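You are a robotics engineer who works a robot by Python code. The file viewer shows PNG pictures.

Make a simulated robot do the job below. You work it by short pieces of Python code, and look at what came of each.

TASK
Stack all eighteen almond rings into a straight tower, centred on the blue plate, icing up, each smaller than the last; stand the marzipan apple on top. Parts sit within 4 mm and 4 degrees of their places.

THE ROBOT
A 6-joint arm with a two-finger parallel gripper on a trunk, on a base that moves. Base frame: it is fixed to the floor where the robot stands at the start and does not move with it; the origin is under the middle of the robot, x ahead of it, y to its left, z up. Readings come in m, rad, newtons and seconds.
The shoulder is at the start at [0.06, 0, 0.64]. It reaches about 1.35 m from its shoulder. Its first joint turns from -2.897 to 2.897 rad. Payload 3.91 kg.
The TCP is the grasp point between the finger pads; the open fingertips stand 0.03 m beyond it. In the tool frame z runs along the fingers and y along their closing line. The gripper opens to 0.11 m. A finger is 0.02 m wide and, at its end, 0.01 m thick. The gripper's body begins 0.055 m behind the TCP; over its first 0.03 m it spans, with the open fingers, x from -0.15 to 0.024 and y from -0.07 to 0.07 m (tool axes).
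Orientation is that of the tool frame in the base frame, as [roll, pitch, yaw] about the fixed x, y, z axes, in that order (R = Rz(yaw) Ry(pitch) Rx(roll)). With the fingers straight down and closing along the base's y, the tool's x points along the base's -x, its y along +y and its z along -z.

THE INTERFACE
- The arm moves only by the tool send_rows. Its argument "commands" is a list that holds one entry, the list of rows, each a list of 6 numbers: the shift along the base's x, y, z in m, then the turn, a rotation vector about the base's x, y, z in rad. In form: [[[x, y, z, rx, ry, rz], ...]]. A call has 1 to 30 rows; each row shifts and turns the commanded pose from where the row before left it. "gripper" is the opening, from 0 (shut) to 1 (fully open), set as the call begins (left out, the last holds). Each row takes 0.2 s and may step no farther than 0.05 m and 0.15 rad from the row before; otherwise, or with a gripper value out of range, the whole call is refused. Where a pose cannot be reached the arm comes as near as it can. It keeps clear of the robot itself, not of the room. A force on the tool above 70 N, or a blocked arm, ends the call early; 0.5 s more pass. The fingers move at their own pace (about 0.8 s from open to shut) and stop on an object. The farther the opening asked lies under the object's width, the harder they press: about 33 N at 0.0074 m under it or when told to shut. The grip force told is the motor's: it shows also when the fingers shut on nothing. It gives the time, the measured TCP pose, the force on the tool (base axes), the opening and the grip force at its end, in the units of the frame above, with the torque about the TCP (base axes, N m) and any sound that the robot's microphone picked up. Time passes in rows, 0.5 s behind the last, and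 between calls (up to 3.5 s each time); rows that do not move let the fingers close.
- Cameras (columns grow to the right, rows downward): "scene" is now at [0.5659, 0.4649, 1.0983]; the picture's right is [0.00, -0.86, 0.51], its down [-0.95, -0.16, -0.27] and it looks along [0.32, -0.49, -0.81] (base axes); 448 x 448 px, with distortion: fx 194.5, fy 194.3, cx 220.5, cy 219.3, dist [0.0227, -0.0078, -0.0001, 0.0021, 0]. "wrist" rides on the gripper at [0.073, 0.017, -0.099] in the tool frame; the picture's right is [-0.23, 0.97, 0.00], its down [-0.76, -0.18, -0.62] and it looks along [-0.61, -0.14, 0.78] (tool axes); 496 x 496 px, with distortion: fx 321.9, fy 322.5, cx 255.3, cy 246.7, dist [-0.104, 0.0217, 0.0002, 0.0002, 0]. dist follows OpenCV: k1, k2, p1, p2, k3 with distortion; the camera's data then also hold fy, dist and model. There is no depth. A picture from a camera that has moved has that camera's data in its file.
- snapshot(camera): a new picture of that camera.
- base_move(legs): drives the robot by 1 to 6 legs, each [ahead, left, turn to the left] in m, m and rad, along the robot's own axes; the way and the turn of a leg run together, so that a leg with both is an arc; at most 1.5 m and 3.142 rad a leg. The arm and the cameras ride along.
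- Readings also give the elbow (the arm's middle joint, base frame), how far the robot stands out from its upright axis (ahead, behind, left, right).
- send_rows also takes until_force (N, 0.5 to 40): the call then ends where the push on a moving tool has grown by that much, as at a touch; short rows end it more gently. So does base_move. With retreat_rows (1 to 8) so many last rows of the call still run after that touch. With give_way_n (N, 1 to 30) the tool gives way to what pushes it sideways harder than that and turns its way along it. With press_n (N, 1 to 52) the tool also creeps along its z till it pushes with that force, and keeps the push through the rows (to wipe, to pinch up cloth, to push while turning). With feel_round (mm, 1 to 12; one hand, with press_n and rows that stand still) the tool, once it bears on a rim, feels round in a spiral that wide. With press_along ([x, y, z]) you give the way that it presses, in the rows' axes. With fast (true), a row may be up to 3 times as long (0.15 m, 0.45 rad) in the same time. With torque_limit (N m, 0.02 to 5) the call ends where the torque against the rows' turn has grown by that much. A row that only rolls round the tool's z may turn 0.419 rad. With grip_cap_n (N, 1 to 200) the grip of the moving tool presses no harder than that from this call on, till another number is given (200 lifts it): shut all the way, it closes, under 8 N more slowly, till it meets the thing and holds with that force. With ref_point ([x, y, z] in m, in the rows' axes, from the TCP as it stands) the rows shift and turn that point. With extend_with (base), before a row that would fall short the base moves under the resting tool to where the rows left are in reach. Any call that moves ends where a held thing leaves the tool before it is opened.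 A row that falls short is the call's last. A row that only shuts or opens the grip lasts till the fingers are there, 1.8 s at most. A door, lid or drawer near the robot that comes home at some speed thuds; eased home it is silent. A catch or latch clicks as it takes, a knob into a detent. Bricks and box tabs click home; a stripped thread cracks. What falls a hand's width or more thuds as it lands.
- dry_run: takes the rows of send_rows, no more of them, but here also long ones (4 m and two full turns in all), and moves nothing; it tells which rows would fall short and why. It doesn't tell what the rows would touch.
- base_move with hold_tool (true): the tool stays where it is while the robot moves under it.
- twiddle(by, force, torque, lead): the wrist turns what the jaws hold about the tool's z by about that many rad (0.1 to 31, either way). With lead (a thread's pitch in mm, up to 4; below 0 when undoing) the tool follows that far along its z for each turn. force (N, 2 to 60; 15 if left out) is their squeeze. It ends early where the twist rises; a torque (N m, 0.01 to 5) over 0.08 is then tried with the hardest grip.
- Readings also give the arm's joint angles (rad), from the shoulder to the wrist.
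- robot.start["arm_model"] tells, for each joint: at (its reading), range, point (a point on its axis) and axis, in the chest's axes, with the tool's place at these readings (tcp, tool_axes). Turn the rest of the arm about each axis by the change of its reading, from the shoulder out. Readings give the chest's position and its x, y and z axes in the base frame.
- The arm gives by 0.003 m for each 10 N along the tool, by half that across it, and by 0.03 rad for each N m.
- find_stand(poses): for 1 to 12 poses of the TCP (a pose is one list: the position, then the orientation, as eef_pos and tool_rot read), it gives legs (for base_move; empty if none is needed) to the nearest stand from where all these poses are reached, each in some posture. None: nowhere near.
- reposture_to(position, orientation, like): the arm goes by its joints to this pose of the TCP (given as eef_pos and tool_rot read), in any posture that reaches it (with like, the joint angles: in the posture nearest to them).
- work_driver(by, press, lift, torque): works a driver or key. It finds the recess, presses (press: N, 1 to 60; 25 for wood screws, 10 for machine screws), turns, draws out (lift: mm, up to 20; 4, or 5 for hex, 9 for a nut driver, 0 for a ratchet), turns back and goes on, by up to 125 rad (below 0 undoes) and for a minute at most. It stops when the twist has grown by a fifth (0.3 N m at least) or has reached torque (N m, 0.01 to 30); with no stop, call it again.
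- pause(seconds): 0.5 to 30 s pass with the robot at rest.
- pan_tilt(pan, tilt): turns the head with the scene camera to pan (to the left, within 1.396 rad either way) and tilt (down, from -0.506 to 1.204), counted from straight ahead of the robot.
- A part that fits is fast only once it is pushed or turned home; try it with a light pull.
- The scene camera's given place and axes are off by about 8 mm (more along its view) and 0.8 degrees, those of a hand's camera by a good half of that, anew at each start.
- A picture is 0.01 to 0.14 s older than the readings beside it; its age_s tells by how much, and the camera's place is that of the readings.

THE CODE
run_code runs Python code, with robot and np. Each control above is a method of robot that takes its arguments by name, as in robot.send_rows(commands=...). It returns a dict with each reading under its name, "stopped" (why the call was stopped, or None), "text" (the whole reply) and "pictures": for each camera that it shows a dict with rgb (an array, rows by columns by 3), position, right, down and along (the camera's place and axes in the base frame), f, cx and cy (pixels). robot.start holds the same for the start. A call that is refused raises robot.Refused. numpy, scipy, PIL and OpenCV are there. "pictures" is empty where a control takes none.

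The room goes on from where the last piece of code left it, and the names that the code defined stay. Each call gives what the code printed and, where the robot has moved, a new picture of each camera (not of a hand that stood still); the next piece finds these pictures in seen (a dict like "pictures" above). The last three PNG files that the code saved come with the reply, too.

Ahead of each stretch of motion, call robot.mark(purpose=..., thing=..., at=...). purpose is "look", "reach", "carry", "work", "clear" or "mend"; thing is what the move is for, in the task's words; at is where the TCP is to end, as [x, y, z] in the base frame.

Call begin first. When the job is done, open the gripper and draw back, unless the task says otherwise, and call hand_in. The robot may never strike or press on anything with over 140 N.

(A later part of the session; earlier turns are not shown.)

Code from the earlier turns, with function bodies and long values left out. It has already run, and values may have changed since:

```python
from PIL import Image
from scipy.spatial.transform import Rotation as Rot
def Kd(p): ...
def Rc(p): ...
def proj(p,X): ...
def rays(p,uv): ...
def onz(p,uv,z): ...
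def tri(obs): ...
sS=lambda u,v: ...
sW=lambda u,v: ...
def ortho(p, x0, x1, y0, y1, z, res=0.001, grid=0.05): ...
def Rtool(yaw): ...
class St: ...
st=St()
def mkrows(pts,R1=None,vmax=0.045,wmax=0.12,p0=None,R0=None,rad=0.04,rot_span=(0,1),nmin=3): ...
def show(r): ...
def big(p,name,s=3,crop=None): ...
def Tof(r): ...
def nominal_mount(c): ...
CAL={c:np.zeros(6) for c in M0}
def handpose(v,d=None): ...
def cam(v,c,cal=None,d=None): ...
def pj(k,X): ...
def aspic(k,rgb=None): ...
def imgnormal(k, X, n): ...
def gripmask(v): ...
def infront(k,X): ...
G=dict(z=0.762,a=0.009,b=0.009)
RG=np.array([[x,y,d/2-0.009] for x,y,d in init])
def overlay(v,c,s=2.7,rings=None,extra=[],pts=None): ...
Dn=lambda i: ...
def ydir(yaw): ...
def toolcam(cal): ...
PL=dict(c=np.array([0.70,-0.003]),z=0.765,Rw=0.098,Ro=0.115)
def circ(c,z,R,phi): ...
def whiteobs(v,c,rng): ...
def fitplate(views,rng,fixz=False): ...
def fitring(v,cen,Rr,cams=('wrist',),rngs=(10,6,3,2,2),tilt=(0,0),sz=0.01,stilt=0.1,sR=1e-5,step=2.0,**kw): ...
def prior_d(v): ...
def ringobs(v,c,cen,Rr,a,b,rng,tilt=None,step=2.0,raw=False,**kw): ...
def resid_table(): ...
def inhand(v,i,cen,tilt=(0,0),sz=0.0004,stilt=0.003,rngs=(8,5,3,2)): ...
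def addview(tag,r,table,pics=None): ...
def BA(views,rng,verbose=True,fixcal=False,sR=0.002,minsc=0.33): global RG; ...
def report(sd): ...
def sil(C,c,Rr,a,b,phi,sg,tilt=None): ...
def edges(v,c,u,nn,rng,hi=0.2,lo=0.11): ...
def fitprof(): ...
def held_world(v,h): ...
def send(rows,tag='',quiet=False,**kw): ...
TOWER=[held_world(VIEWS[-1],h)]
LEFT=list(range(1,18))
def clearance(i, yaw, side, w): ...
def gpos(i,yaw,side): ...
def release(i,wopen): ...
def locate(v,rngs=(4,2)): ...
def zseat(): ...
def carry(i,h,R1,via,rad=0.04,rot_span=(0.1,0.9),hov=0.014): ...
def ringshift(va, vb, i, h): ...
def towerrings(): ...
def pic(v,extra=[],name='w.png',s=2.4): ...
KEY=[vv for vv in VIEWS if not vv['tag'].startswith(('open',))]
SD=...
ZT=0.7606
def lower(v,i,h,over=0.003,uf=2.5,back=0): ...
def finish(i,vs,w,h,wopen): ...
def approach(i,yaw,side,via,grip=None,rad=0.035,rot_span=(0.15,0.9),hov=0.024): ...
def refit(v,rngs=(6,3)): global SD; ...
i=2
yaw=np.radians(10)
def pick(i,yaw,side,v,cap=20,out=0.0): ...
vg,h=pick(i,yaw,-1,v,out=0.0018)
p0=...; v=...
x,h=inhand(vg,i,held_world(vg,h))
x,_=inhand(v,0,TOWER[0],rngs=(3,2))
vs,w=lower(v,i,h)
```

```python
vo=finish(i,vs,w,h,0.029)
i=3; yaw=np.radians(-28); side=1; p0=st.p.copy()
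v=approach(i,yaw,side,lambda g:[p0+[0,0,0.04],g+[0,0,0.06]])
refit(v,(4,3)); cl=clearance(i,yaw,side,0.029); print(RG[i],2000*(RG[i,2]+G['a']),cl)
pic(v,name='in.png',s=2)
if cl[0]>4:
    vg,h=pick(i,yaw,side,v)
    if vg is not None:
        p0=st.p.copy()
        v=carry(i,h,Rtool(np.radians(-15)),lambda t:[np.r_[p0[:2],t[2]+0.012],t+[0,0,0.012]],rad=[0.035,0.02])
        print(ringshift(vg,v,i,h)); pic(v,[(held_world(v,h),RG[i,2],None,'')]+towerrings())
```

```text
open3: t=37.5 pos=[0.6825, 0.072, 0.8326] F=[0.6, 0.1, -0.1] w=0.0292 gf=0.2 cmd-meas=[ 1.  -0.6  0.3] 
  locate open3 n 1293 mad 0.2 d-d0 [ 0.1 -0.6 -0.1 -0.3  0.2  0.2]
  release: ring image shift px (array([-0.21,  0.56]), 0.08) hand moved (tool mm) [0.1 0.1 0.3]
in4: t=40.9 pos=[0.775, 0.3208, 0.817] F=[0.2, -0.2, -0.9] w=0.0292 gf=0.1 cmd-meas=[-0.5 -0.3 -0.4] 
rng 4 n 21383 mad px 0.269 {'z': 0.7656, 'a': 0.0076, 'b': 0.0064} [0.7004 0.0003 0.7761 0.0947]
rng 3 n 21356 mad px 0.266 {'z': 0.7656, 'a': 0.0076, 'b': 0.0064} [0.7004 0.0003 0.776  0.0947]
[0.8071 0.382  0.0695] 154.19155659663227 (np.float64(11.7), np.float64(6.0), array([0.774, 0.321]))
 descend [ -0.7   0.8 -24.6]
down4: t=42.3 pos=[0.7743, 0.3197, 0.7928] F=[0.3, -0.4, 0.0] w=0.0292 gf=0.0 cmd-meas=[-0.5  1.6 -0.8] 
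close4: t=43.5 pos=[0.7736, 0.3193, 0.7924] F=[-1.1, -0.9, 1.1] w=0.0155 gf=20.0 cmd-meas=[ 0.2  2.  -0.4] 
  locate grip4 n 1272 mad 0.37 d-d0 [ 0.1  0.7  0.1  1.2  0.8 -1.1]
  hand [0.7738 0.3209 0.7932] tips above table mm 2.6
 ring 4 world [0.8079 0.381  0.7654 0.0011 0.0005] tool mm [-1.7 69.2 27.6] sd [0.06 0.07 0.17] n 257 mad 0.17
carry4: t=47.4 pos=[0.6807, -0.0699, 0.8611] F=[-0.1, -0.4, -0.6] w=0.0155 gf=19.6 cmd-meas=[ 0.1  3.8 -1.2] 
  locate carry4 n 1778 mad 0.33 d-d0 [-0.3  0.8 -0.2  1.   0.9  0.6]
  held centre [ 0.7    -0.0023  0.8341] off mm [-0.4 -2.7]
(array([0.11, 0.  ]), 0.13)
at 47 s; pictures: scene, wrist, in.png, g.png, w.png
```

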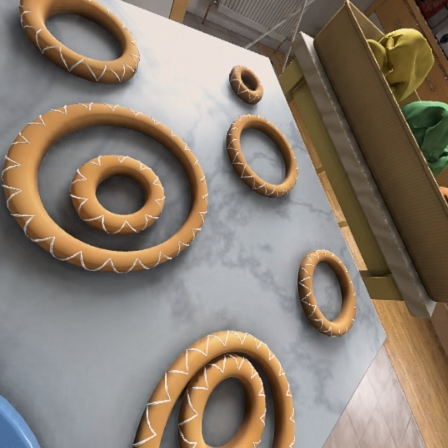

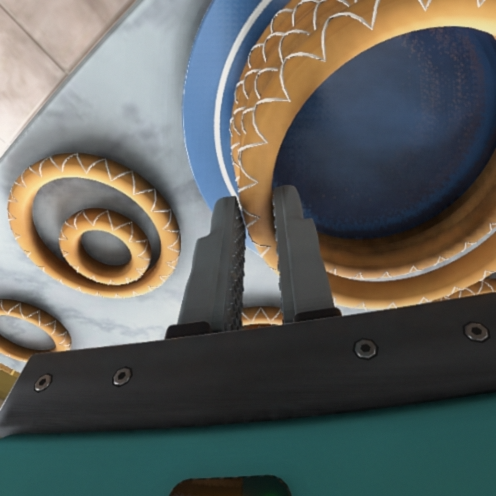

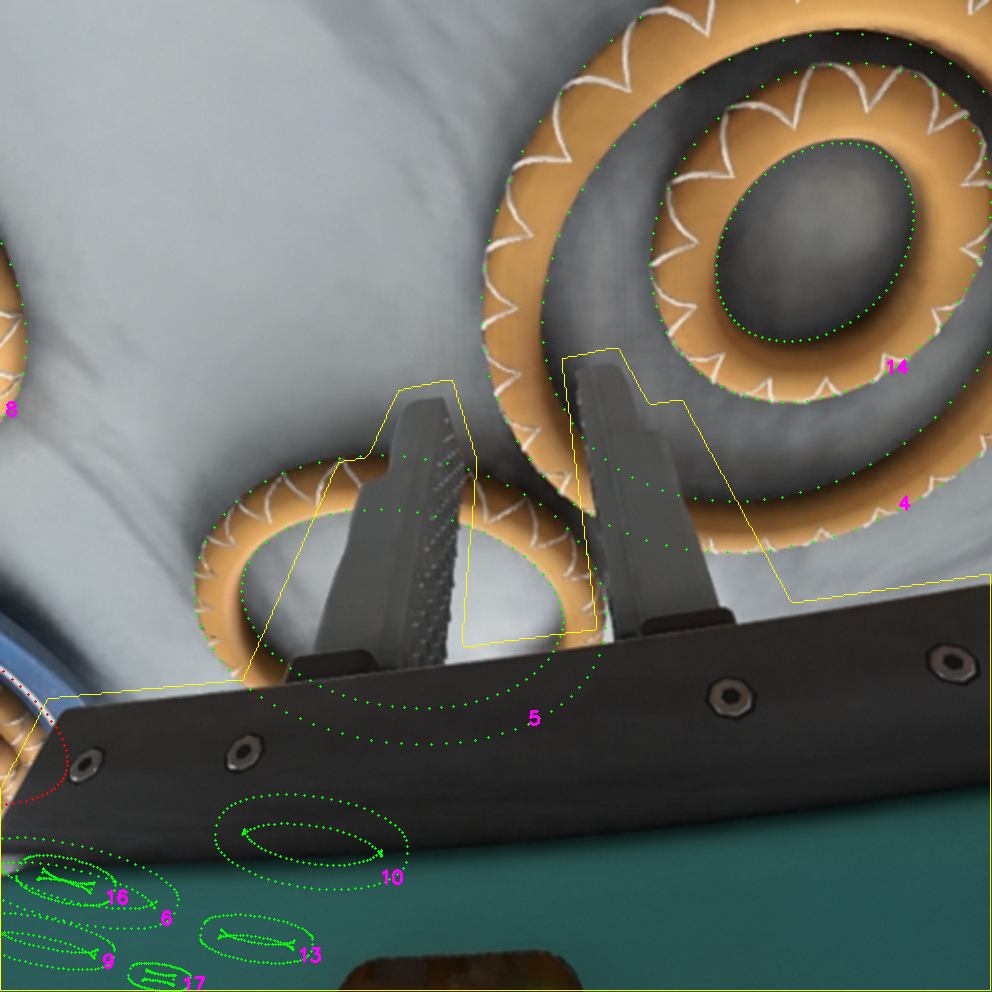

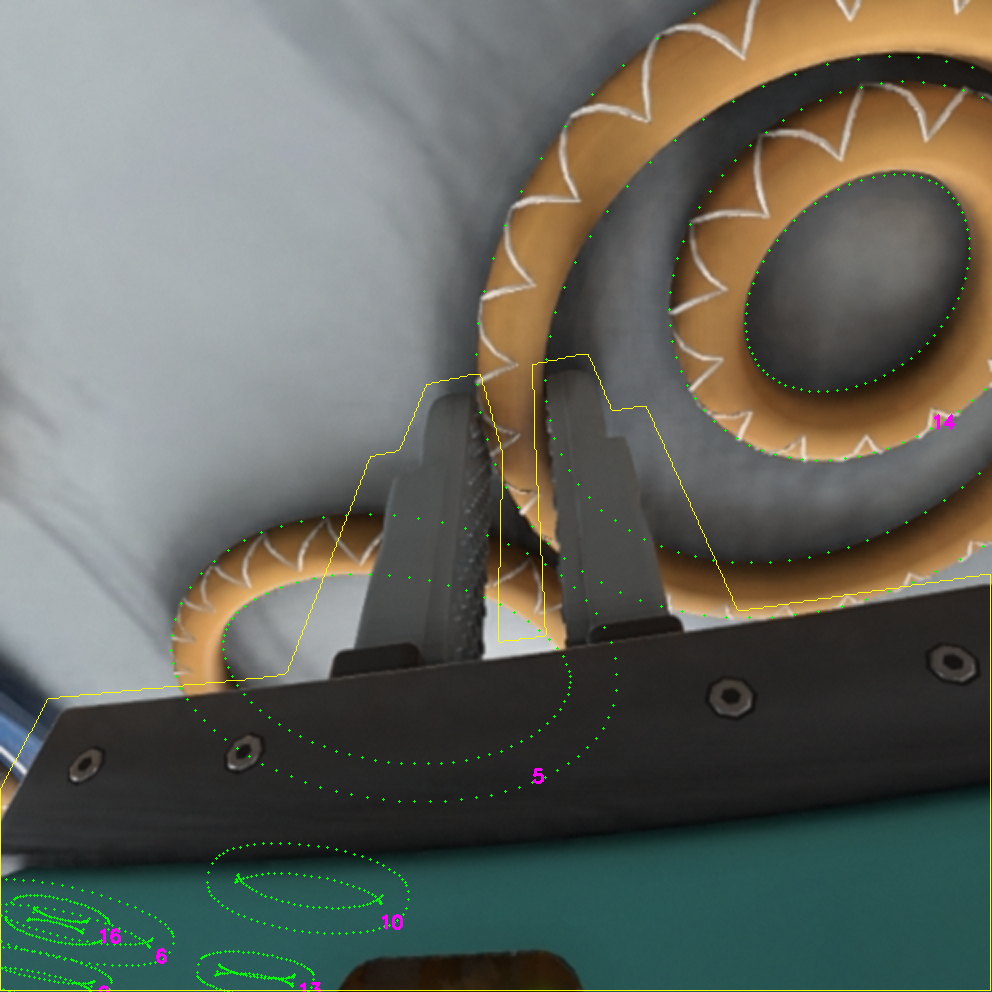

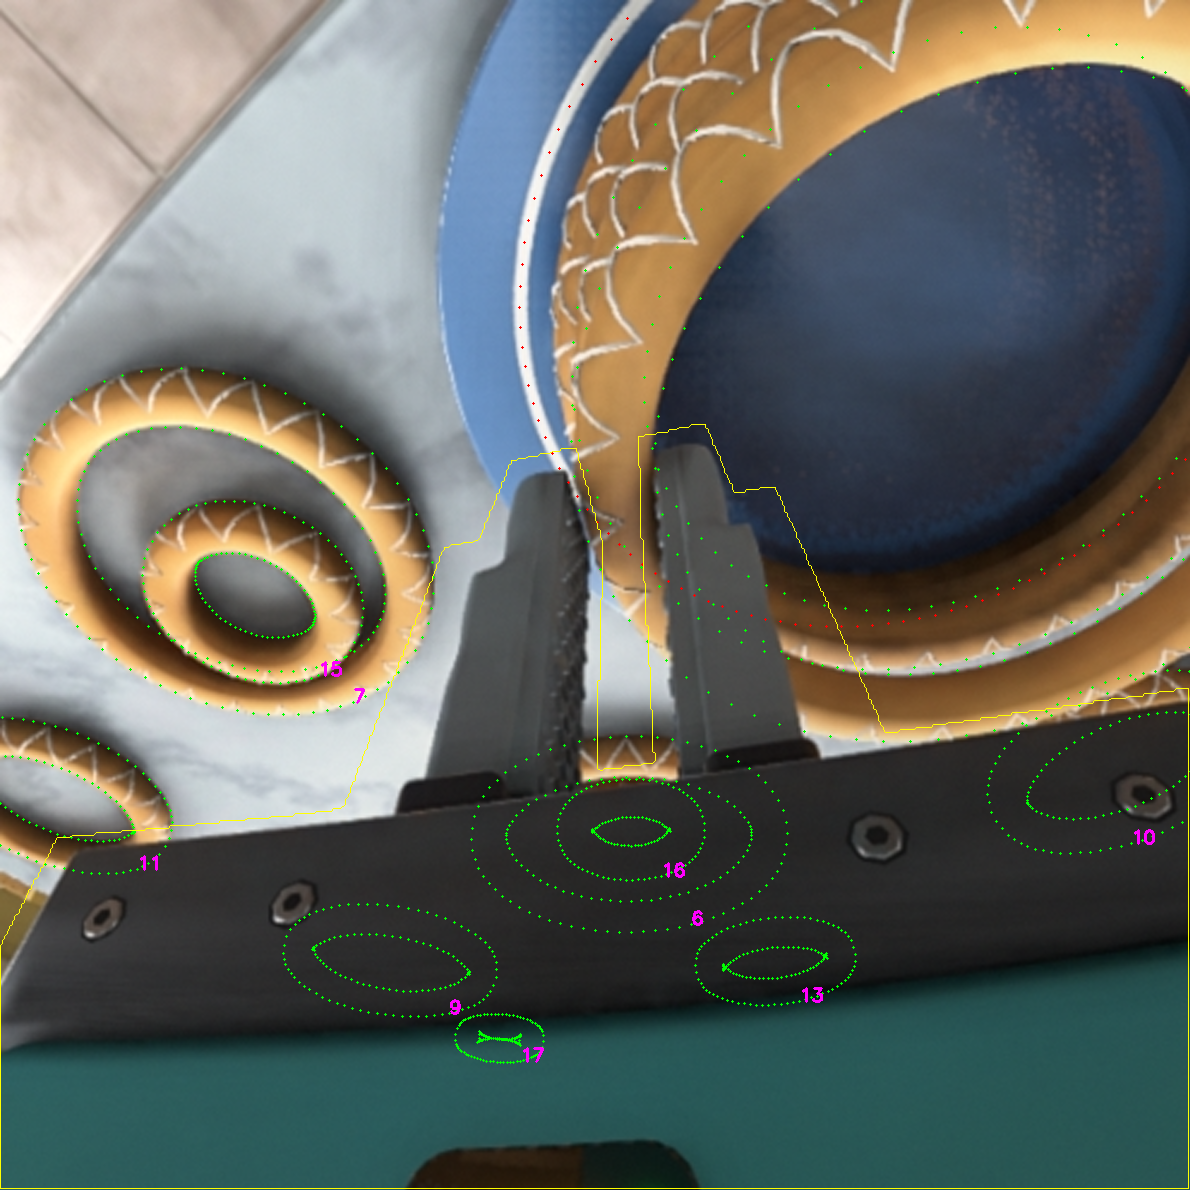

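```python
def latcorr(v,h):
    w=held_world(v,h); e=(st.p-handpose(v)[0])[:2]
    ex=np.clip(e,[-0.0005,-0.0007],[0.0013,0.0021])
    return PL['c']-w[:2]+(ex-e),w
def lower(v,i,h,over=0.003,uf=2.5):
    c,w=latcorr(v,h); dz=w[2]-zseat()
    if np.linalg.norm(PL['c']-w[:2])>0.0013 and dz>0.008:
        rows=np.zeros((3,6)); rows[:,2]=-(dz-0.0045)*np.array([.35,.4,.25]); rows[:2,:2]=c/2
        r=send(rows,f'near{i+1}'); v=addview(f'near{i+1}',r,LEFT); locate(v)
        c,w=latcorr(v,h); dz=w[2]-zseat(); print('  off mm',np.round((w[:2]-PL['c'])*1000,1),'gap',round(dz*1000,1))
    n1=max(1,int(np.ceil((dz-0.002)/0.005)))
    rows=np.zeros((n1+int(round((0.002+over)/0.00125)),6))
    rows[:n1,2]=-max(dz-0.002,0.0005)/n1; rows[n1:,2]=-0.00125
    k=max(1,n1-1); rows[:k,:2]=c/k
    print(' lower by',np.round(c*1000,1),round(dz*1000,1))
    r=send(rows,f'set{i+1}',until_force=uf)
    vs=addview(f'set{i+1}',r,LEFT); locate(vs); w=held_world(vs,h)
    print('  seat',w,'off mm',np.round((w[:2]-PL['c'])*1000,1),'pitch',round((w[2]-TOWER[-1][2])*1000,1))
    return vs,w
KEY.append(vg); refit(v,(3,3)); print(CAL)
x,h=inhand(vg,i,held_world(vg,h)); print((held_world(v,h)[:2]-PL['c'])*1000)
vs,w=lower(v,i,h)
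print(ringshift(vg,vs,i,h)); pic(vs,[(w,RG[i,2],None,'')]+towerrings())
for y in (-30,-15,0,10,25): print(y,clearance(4,np.radians(y),-1,0.03),clearance(5,np.radians(y),-1,0.03),clearance(6,np.radians(y),-1,0.03),clearance(7,np.radians(y),-1,0.03))
```

```text
rng 3 n 24464 mad px 0.275 {'z': 0.766, 'a': 0.0076, 'b': 0.0064} [0.7001 0.0001 0.7764 0.0947]
rng 3 n 24421 mad px 0.274 {'z': 0.766, 'a': 0.0076, 'b': 0.0064} [0.7    0.0001 0.7765 0.0947]
{'scene': array([ 0.0045,  0.0092, -0.0074, -0.0017, -0.0023, -0.0199]), 'wrist': array([ 0.005 , -0.0004, -0.0014,  0.0047,  0.0008, -0.0106])}
 ring 4 world [ 0.8074  0.381   0.7658  0.0008 -0.0008] tool mm [-1.4 69.2 27.3] sd [0.06 0.07 0.17] n 262 mad 0.18
[-0.2672 -2.7118]
near4: t=48.3 pos=[0.6802, -0.0676, 0.8501] F=[0.2, -0.5, -0.8] w=0.0155 gf=20.5 cmd-meas=[ 0.9  3.3 -1.7] 
  locate near4 n 1726 mad 0.29 d-d0 [-0.2  0.6  0.   0.7  0.3  0.4]
  off mm [-0.6  0.6] gap 4.9
 lower by [ 0.6 -0.6] 4.9
set4: t=49.4 pos=[0.6804, -0.0655, 0.8466] F=[1.5, -0.3, 1.3] w=0.0155 gf=20.4 cmd-meas=[1.3 0.6 0. ] stopped in row 3: the force on the tool changed by as much as was aske
  locate set4 n 1722 mad 0.31 d-d0 [0.1 0.  0.2 0.4 0.4 0.3]
  seat [0.7008 0.0004 0.8197] off mm [0.7 0.3] pitch 13.7
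(array([0.19, 0.05]), 0.11)
-30 (np.float64(72.5), np.float64(6.4), array([0.859, 0.279])) (np.float64(4.3), np.float64(6.3), array([ 0.908, -0.112])) (np.float64(-7.5), np.float64(6.2), array([ 0.709, -0.159])) (np.float64(-4.2), np.float64(6.1), array([0.653, 0.243]))
-15 (np.float64(54.2), np.float64(6.4), array([0.843, 0.286])) (np.float64(1.4), np.float64(6.3), array([ 0.893, -0.106])) (np.float64(-4.1), np.float64(6.2), array([ 0.695, -0.154])) (np.float64(-3.5), np.float64(6.1), array([0.639, 0.248]))
0 (np.float64(44.8), np.float64(6.4), array([0.826, 0.288])) (np.float64(-1.3), np.float64(6.3), array([ 0.877, -0.103])) (np.float64(-0.5), np.float64(6.2), array([ 0.68 , -0.152])) (np.float64(-2.0), np.float64(6.1), array([0.625, 0.25 ]))
10 (np.float64(44.9), np.float64(6.4), array([0.815, 0.287])) (np.float64(-2.8), np.float64(6.3), array([ 0.866, -0.104])) (np.float64(1.8), np.float64(6.2), array([ 0.67 , -0.153])) (np.float64(-0.7), np.float64(6.1), array([0.616, 0.249]))
25 (np.float64(46.5), np.float64(6.4), array([0.798, 0.282])) (np.float64(-4.8), np.float64(6.3), array([ 0.851, -0.109])) (np.float64(4.9), np.float64(6.2), array([ 0.655, -0.157])) (np.float64(1.4), np.float64(6.1), array([0.602, 0.245]))
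at 49 s; pictures: scene, wrist, w.png
```

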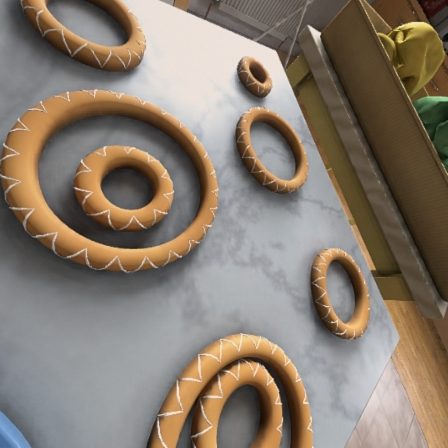

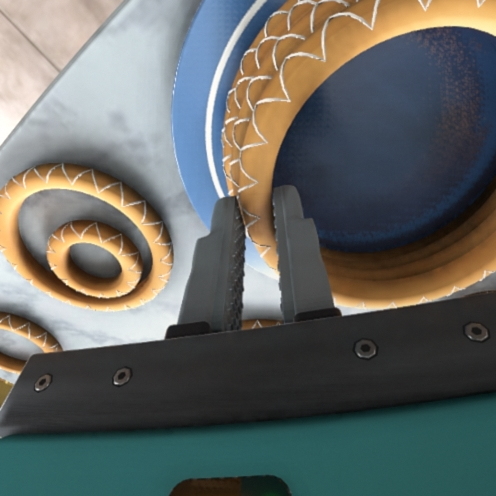

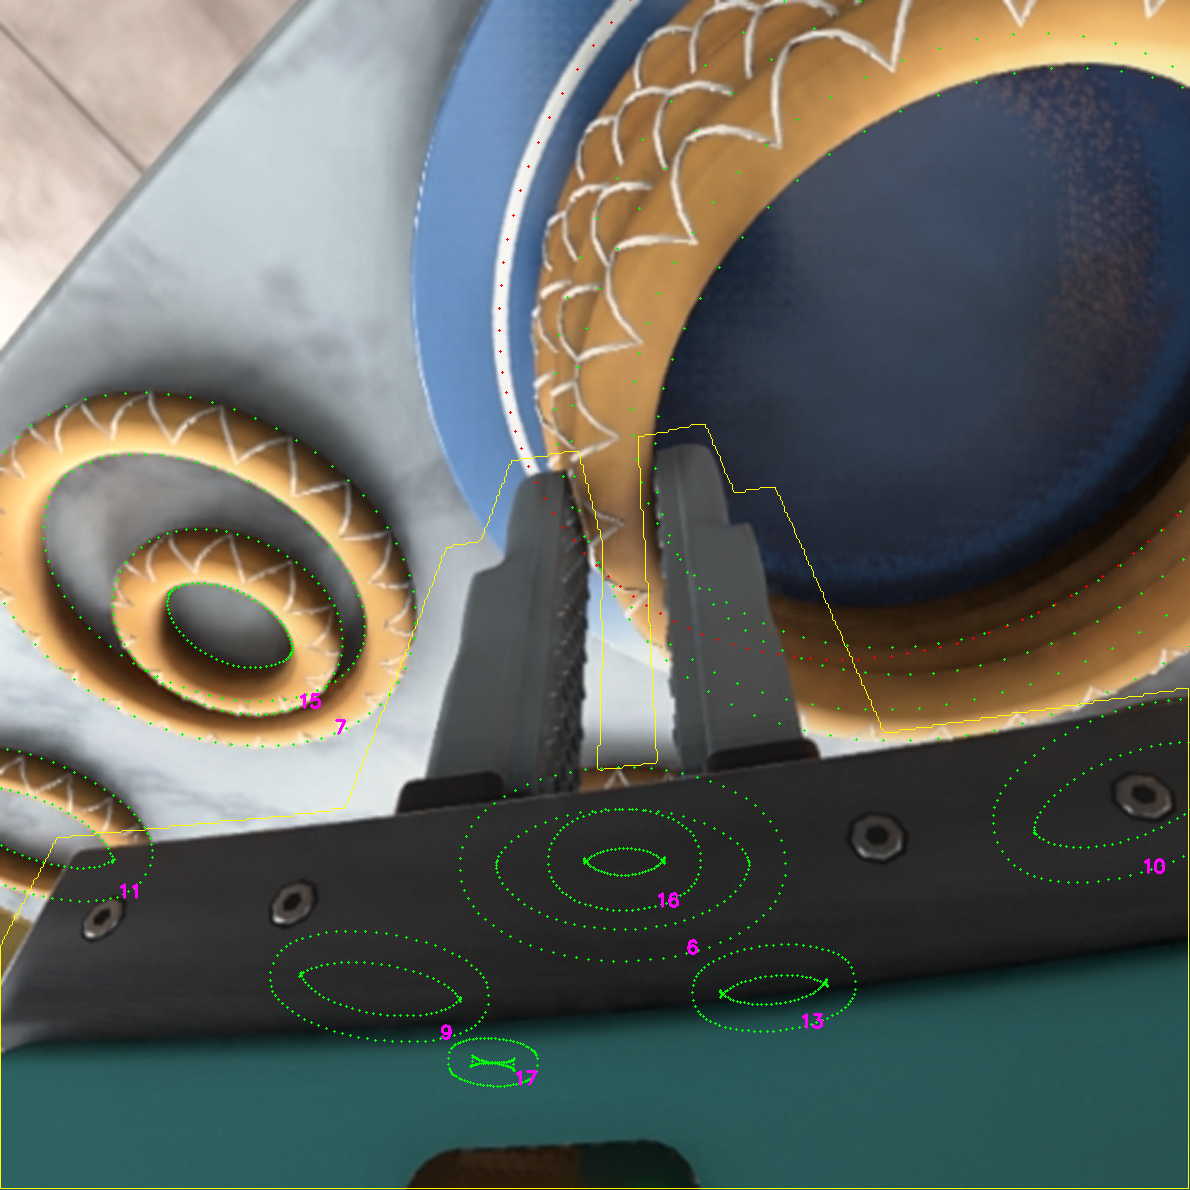

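```python
def boxpts(lo,hi,s=0.008):
    ax=[np.linspace(a,b,max(2,int(np.ceil((b-a)/s))+1)) for a,b in zip(lo,hi)]
    P=np.stack(np.meshgrid(*ax,indexing='ij'),-1).reshape(-1,3)
    on=((np.abs(P-lo)<1e-9)|(np.abs(P-hi)<1e-9)).any(1); return P[on]
BODY=np.r_[boxpts(np.array([-.15,-.07,-.085]),np.array([.024,.07,-.055])),boxpts(np.array([-.16,-.09,-.27]),np.array([.065,.09,-.085]),.012),boxpts(np.array([.04,-.03,-.15]),np.array([.115,.065,-.07]))]
def towerdist(P,n=None):
    n=len(TOWER) if n is None else n
    rr=np.linalg.norm(P[:,:2]-PL['c'],axis=1); best=np.full(len(P),9.)
    for j in range(n):
        zc=PL['z']+0.0063+0.0125*j
        best=np.minimum(best,np.hypot(np.maximum(rr-RG[j,2]-G['a'],0),np.maximum(np.abs(P[:,2]-zc)-0.0065,0)))
    return best
RACK=(np.array([0.70,0.515,0.75]),np.array([0.95,0.61,0.89]))
def boxdist(P,b): return np.linalg.norm(np.maximum(np.maximum(b[0]-P,P-b[1]),0),axis=1)
def armpts(p):
    W=p+[0,0,0.205]; S=np.array([0.06,0,0.64]); d=W-S; rr=np.hypot(d[0],d[1]); D=np.hypot(rr,d[2]); L1,L2=0.595,0.549
    al=np.arctan2(d[2],rr)+np.arccos(np.clip((L1*L1+D*D-L2*L2)/(2*L1*D),-1,1))
    E=S+L1*np.r_[d[:2]/rr*np.cos(al),np.sin(al)]
    return E+np.linspace(0,1,30)[:,None]*(W-E)
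def posecheck(p,R,n=None):
    P=p+R.apply(BODY); return towerdist(P,n).min(),boxdist(P,RACK).min(),towerdist(armpts(p),n).min()-0.08
def pathcheck(rows,w,h=None,i=None):
    p=st.p.copy();R=st.R; out=[]
    F=np.array([[x,s*(w/2+y),z] for x in(-.011,.011) for s in(-1,1) for y,z in((0,.032),(.011,.032),(0.019,0.008),(0,0),(0.02,-.05))])
    ph=np.linspace(0,2*np.pi,40)
    for q in rows:
        for _ in range(2):
            p=p+q[:3]/2; R=Rot.from_rotvec(q[3:]/2)*R
            held=9 if h is None else towerdist(p+R.apply(h+np.c_[(RG[i,2]+.0076)*np.cos(ph),(RG[i,2]+.0076)*np.sin(ph),np.full(40,.0064)])).min()
            out.append(posecheck(p,R)+(towerdist(p+R.apply(F)).min(),held))
    out=np.array(out); k=len(out)//5
    return np.round(1000*np.r_[out[:,:3].min(0),out[k:,3].min(),out[:,4].min()],0)
def approach(i,yaw,side,via,grip=None,rad=0.035,rot_span=(0.15,0.9),hov=0.024,need=15):
    g=gpos(i,yaw,side)
    rows=mkrows(via(g)+[g+[0,0,hov]],Rtool(yaw),rad=rad,rot_span=rot_span)
    ck=pathcheck(rows,grip or st.last['gripper_width']); ce=np.round(1000*np.array(posecheck(g,Rtool(yaw))))
    print(' path mm body,rack,arm,fingers',ck[:4],'at grasp',ce,len(rows))
    assert ck[:3].min()>=need and ck[3]>=8 and ce.min()>=need
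    robot.mark(purpose='reach',thing=f'almond ring {i+1}',at=g.tolist())
    kw={} if grip is None else dict(gripper=grip/0.11)
    r=send(rows,f'in{i+1}',**kw)
    return addview(f'in{i+1}',r,LEFT)
def carry(i,h,R1,via,rad=0.04,rot_span=(0.1,0.9),hov=0.014,need=15):
    tgt=np.r_[PL['c'],zseat()+hov]-R1.apply(h)+[0.0007,0.001,0]
    rows=mkrows(via(tgt)+[tgt],R1,rad=rad,rot_span=rot_span)
    ck=pathcheck(rows,st.last['gripper_width'],h,i); print(' path mm body,rack,arm,fingers,held',ck,len(rows))
    assert ck[:3].min()>=need and ck[3:].min()>=10
    robot.mark(purpose='carry',thing=f'almond ring {i+1}',at=(tgt-[0,0,hov]).tolist())
    r=send(rows,f'carry{i+1}')
    v=addview(f'carry{i+1}',r,LEFT); locate(v)
    print('  held centre',held_world(v,h),'off mm',np.round((held_world(v,h)[:2]-PL['c'])*1000,1))
    return v
PITCH=0.0125
def zseat(): return 0.5*(TOWER[-1][2]+PITCH)+0.5*(PL['z']+0.0061+PITCH*len(TOWER))
vo=finish(i,vs,w,h,0.030)
i=4; yaw=np.radians(-12); side=-1; p0=st.p.copy()
v=approach(i,yaw,side,lambda g:[p0+[0,0,0.04],np.r_[g[:2],p0[2]+0.03]],rad=[0.03,0.05])
locate(v); cl=clearance(i,yaw,side,0.03); print(RG[i],2000*(RG[i,2]+G['a']),cl)
vg,h=pick(i,yaw,side,v)
if vg is not None:
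    p0=st.p.copy()
    v=carry(i,h,st.R,lambda t:[np.r_[p0[:2],t[2]+0.014],t+[0,0,0.012]],rad=[0.035,0.02])
    print(ringshift(vg,v,i,h)); pic(v,[(held_world(v,h),RG[i,2],None,'')]+towerrings())
```

```text
open4: t=50.0 pos=[0.6803, -0.0654, 0.8463] F=[0.3, -0.1, 0.7] w=0.0293 gf=0.1 cmd-meas=[1.4 0.5 0.3] 
  locate open4 n 1703 mad 0.3 d-d0 [ 0.2 -0.1  0.2  0.4  0.3  0.3]
  release: ring image shift px (array([0.02, 0.36]), 0.11) hand moved (tool mm) [0.1 0.  0.3]
 path mm body,rack,arm,fingers [ 79. 127. 149.  24.] at grasp [151. 127. 186.] 14
in5: t=54.1 pos=[0.8403, 0.2846, 0.8163] F=[0.3, -0.4, -0.2] w=0.0293 gf=0.1 cmd-meas=[-0.3  2.1  0.3] 
  locate in5 n 1185 mad 0.25 d-d0 [-0.2  0.5  0.4  0.7  0.2 -0.2]
[0.8263 0.2222 0.0659] 147.08145372437073 (np.float64(51.4), np.float64(6.4), array([0.84 , 0.287]))
 descend [ -0.3   1.1 -24.3]
down5: t=55.6 pos=[0.8394, 0.2851, 0.792] F=[-0.8, 0.0, 0.4] w=0.0293 gf=0.1 cmd-meas=[0.3 2.7 0.3] 
close5: t=56.7 pos=[0.84, 0.2845, 0.7925] F=[0.4, -0.2, 2.0] w=0.0155 gf=19.7 cmd-meas=[-0.3  3.3 -0.2] 
  locate grip5 n 501 mad 0.31 d-d0 [-0.3  0.5  0.2  0.6  0.1 -0.2]
  hand [0.8399 0.2853 0.7928] tips above table mm 2.2
 ring 5 world [ 0.8253  0.221   0.7659 -0.0002 -0.0003] tool mm [  0.8 -65.8  27. ] sd [0.05 0.1  0.14] n 438 mad 0.2
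 path mm body,rack,arm,fingers,held [102. 126. 172.  15.  13.] 11
carry5: t=60.1 pos=[0.7151, 0.0642, 0.8725] F=[0.1, -0.1, 0.3] w=0.0154 gf=19.8 cmd-meas=[0.1 1.2 0.9] 
  locate carry5 n 1348 mad 0.29 d-d0 [ 0.5  0.2  0.2 -0.2 -0.7 -0.7]
  held centre [ 0.7011 -0.0003  0.847 ] off mm [ 1.  -0.4]
(array([ 0.14, -0.22]), 0.2)
at 60 s; pictures: scene, wrist, g.png, w.png
```

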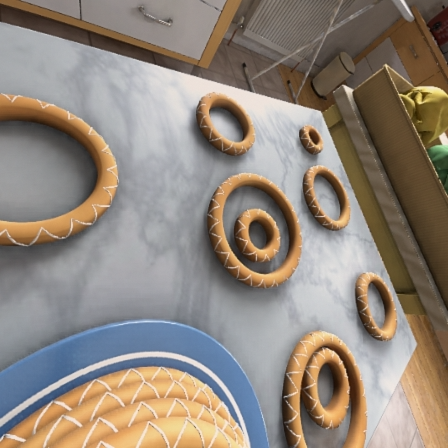

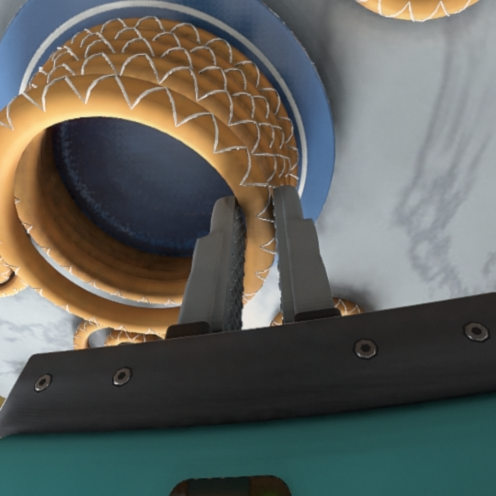

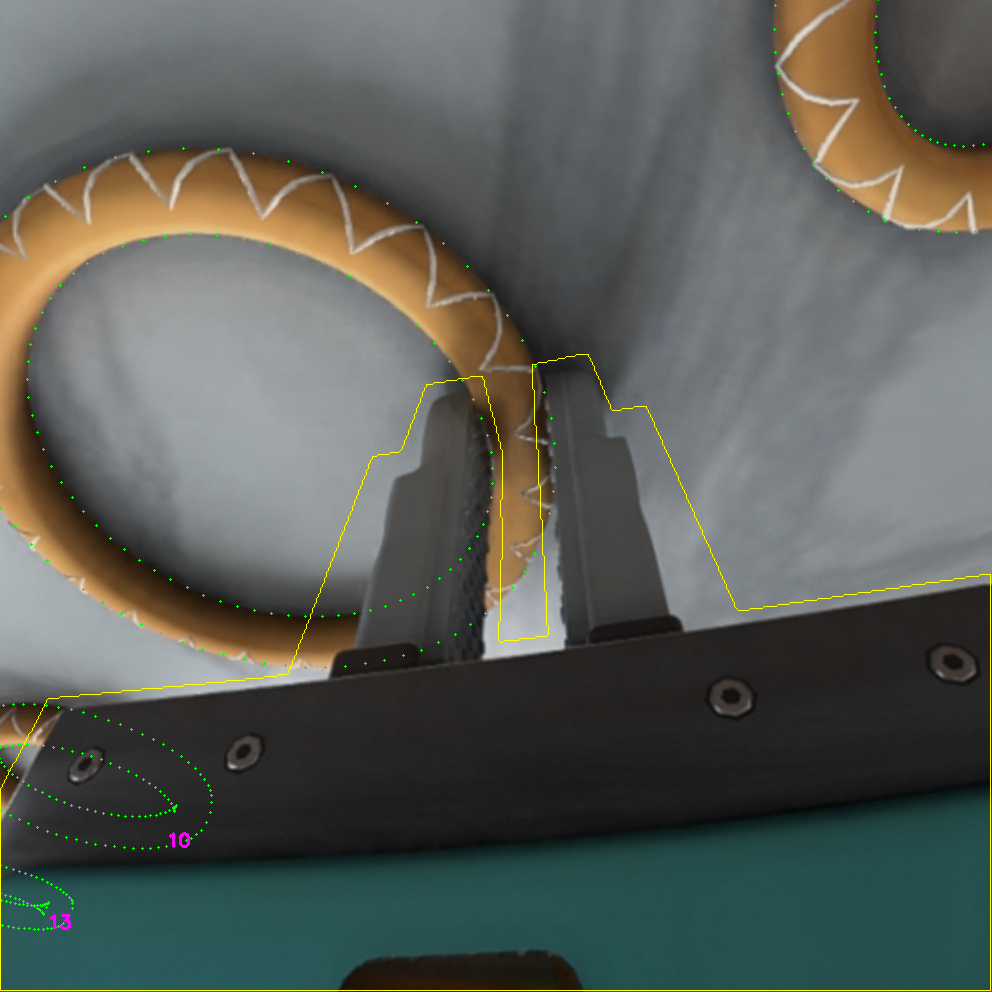

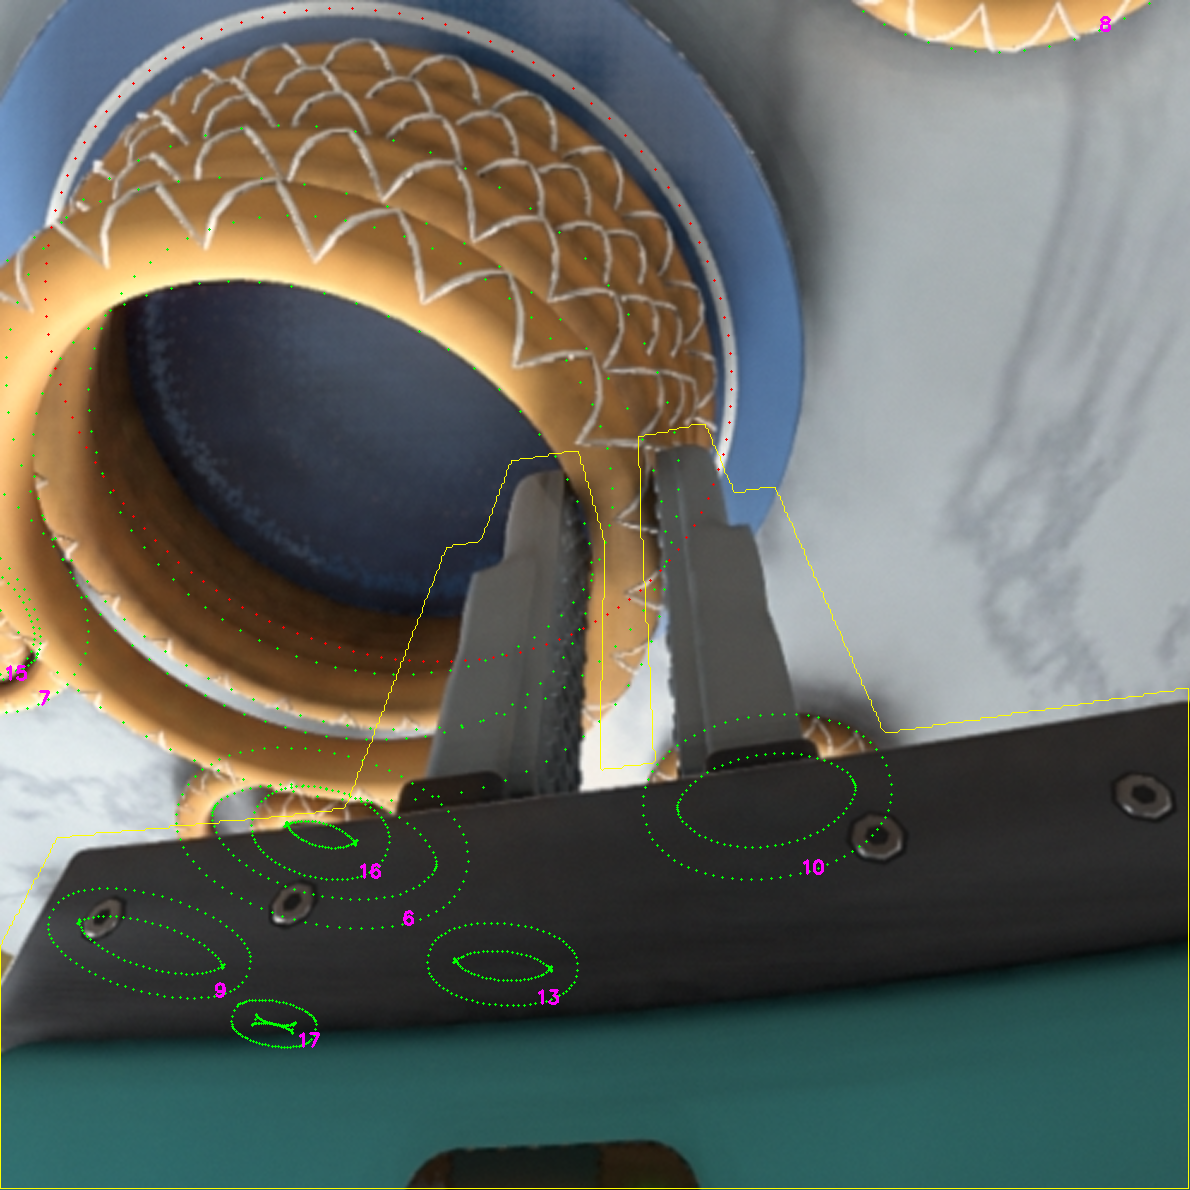

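```python
vs,w=lower(v,i,h)
print(ringshift(vg,vs,i,h))
for j in (5,6,7,8,9):
    print('ring',j+1)
    keep=LEFT; LEFT=[k for k in keep if k>=j]
    for s in (-1,1):
        print('  side',s,[(y,float(clearance(j,np.radians(y),s,0.028)[0]),int(1000*posecheck(gpos(j,np.radians(y),s),Rtool(np.radians(y)),j)[0])) for y in (-60,-45,-30,-15,0,15,30,45,60)])
    LEFT=keep
```

```text
lower by [-1.   0.4] 14.6
set5: t=62.0 pos=[0.7145, 0.0633, 0.8573] F=[-0.2, -0.7, 1.0] w=0.0154 gf=19.6 cmd-meas=[-0.4  2.5  0. ] stopped in row 7: the force on the tool changed by as much as was aske
  locate set5 n 1340 mad 0.31 d-d0 [-0.5  0.3  0.3  0.1  0.  -0.4]
  seat [ 0.7    -0.0006  0.8315] off mm [-0.  -0.7] pitch 11.8
(array([ 0.15, -0.19]), 0.21)
ring 6
  side -1 [(-60, 10.9, 84), (-45, 8.2, 64), (-30, 5.3, 52), (-15, 2.4, 34), (0, -0.3, 23), (15, -2.5, 24), (30, -4.3, 37), (45, -5.3, 37), (60, -5.7, 31)]
  side 1 [(-60, -0.0, 49), (-45, 2.7, 58), (-30, 5.6, 62), (-15, 8.5, 78), (0, 11.2, 102), (15, 13.5, 121), (30, 15.2, 135), (45, 16.4, 145), (60, 16.7, 139)]
ring 7
  side -1 [(-60, -7.3, 10), (-45, -7.5, 10), (-30, -6.7, 10), (-15, -3.1, 10), (0, 0.5, 11), (15, 3.9, 0), (30, 6.8, 0), (45, 9.3, 0), (60, 11.0, 0)]
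  side 1 [(-60, 8.5, 60), (-45, 5.8, 82), (-30, 2.7, 95), (-15, -0.8, 109), (0, -4.4, 111), (15, -7.2, 99), (30, -6.6, 75), (45, -7.3, 41), (60, -7.2, 15)]
ring 8
  side -1 [(-60, -3.2, 0), (-45, -3.6, 11), (-30, -3.2, 33), (-15, -2.5, 69), (0, -1.0, 94), (15, 1.0, 106), (30, 3.1, 105), (45, 5.5, 91), (60, 7.9, 78)]
  side 1 [(-60, 14.6, 0), (-45, 14.9, 0), (-30, 14.7, 0), (-15, 13.7, 0), (0, 12.3, 1), (15, 10.4, 13), (30, 8.2, 12), (45, 5.8, 13), (60, 3.4, 13)]
ring 9
  side -1 [(-60, 25.4, 214), (-45, 44.0, 204), (-30, 62.0, 179), (-15, 72.1, 166), (0, 78.3, 170), (15, 76.9, 179), (30, 76.9, 190), (45, 83.9, 183), (60, 86.4, 151)]
  side 1 [(-60, 65.2, 211), (-45, 73.9, 211), (-30, 88.5, 219), (-15, 85.3, 237), (0, 78.0, 261), (15, 70.8, 274), (30, 59.1, 288), (45, 40.7, 281), (60, 22.6, 249)]
ring 10
  side -1 [(-60, 134.4, 107), (-45, 129.6, 95), (-30, 124.0, 88), (-15, 117.8, 78), (0, 111.3, 57), (15, 105.2, 46), (30, 92.0, 34), (45, 74.1, 10), (60, 58.9, 7)]
  side 1 [(-60, 46.3, 19), (-45, 55.2, 23), (-30, 69.3, 27), (-15, 86.5, 29), (0, 94.7, 44), (15, 89.8, 46), (30, 89.9, 50), (45, 92.0, 67), (60, 101.0, 92)]
at 62 s; pictures: scene, wrist
```

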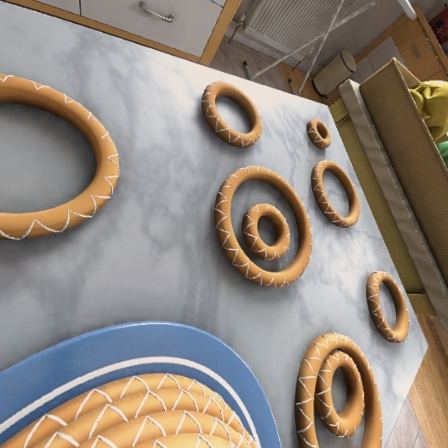

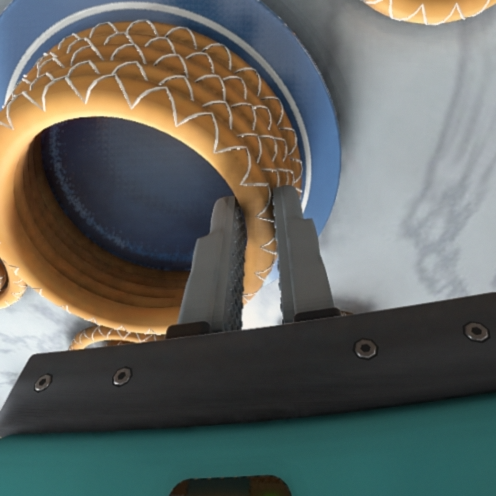

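```python
def fetch(j,yawd,sd_,wgrip=None,yaw2=None,out=0.0,clear=0.035,cap=20,via_in=None,via_out=None,rot_in=(0.15,0.9),rot_out=(0.1,0.9),ba=True):
    global i,yaw,side,v,vg,h
    i=j; yaw=np.radians(yawd); side=sd_; p0=st.p.copy()
    v=approach(i,yaw,side,via_in or (lambda g:[p0+[0,0,clear+0.005],np.r_[g[:2],p0[2]+clear]]),grip=wgrip,rad=[0.025,0.06] if via_in is None else 0.05,rot_span=rot_in)
    if ba: refit(v,(3,))
    else: locate(v)
    cl=clearance(i,yaw,side,st.last['gripper_width']); print(' ring',i+1,RG[i],'dia',round(2000*(RG[i,2]+G['a']),1),'clear',cl)
    assert cl[0]>3 and cl[1]>3
    vg,h=pick(i,yaw,side,v,cap=cap,out=out)
    assert vg is not None
    p0=st.p.copy()
    v=carry(i,h,st.R if yaw2 is None else Rtool(np.radians(yaw2)),via_out or (lambda t:[np.r_[p0[:2],t[2]+0.016],t+[0,0,0.012]]),rad=[0.05,0.02] if via_out is None else 0.04,rot_span=rot_out)
    print('  shift in hand px',ringshift(vg,v,i,h)); pic(v,[(held_world(v,h),RG[i,2],None,'')]+towerrings(),s=2)
vo=finish(i,vs,w,h,0.029)
fetch(5,-12,1)
```

```text
open5: t=62.6 pos=[0.7148, 0.063, 0.8579] F=[-0.1, -0.9, 0.2] w=0.0295 gf=0.0 cmd-meas=[-0.7  2.8 -0.6] 
  locate open5 n 1326 mad 0.31 d-d0 [-0.5  0.1 -0.5  0.6  0.5 -0.7]
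  release: ring image shift px (array([1.47, 0.66]), 0.09) hand moved (tool mm) [ 0.3 -0.6  0.2]
 path mm body,rack,arm,fingers [ 77. 354. 147.  24.] at grasp [ 83. 639. 150.] 13
in6: t=65.6 pos=[0.8639, -0.2278, 0.8175] F=[0.0, 0.3, -0.2] w=0.0295 gf=0.1 cmd-meas=[ 0.   1.8 -0.9] 
rng 3 n 25599 mad px 0.278 {'z': 0.766, 'a': 0.0076, 'b': 0.0064} [0.7    0.0002 0.7765 0.0946]
 ring 6 [ 0.8768 -0.1654  0.062 ] dia 139.1 clear (np.float64(8.4), np.float64(6.1), array([ 0.864, -0.226]))
 descend [ -0.6   1.6 -24.5]
down6: t=67.6 pos=[0.8629, -0.2275, 0.7923] F=[0.3, -0.5, -0.3] w=0.0295 gf=0.1 cmd-meas=[ 0.4  3.1 -0.2] 
close6: t=68.8 pos=[0.863, -0.227, 0.7925] F=[-0.6, 0.0, 0.0] w=0.0155 gf=19.1 cmd-meas=[ 0.3  2.6 -0.4] 
  locate grip6 n 756 mad 0.36 d-d0 [-0.2  0.7  0.   0.   0.4  0.3]
  hand [ 0.8635 -0.2261  0.7936] tips above table mm 3.0
 ring 6 world [ 0.8786 -0.1662  0.7662  0.0009  0.001 ] tool mm [-2.3 61.7 27.5] sd [0.05 0.07 0.13] n 360 mad 0.34
 path mm body,rack,arm,fingers,held [ 82. 483. 152.  15.  13.] 11
carry6: t=71.4 pos=[0.6869, -0.0609, 0.886] F=[-0.5, -0.4, -0.1] w=0.0158 gf=19.6 cmd-meas=[-1.2  2.2  0. ] 
  locate carry6 n 1399 mad 0.32 d-d0 [-0.3  0.9  0.2  0.2  0.1  0.1]
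  held centre [0.7023 0.0005 0.8593] off mm [2.3 0.4]
  shift in hand px (array([0.17, 0.22]), 0.14)
at 71 s; pictures: scene, wrist, g.png, w.png
```

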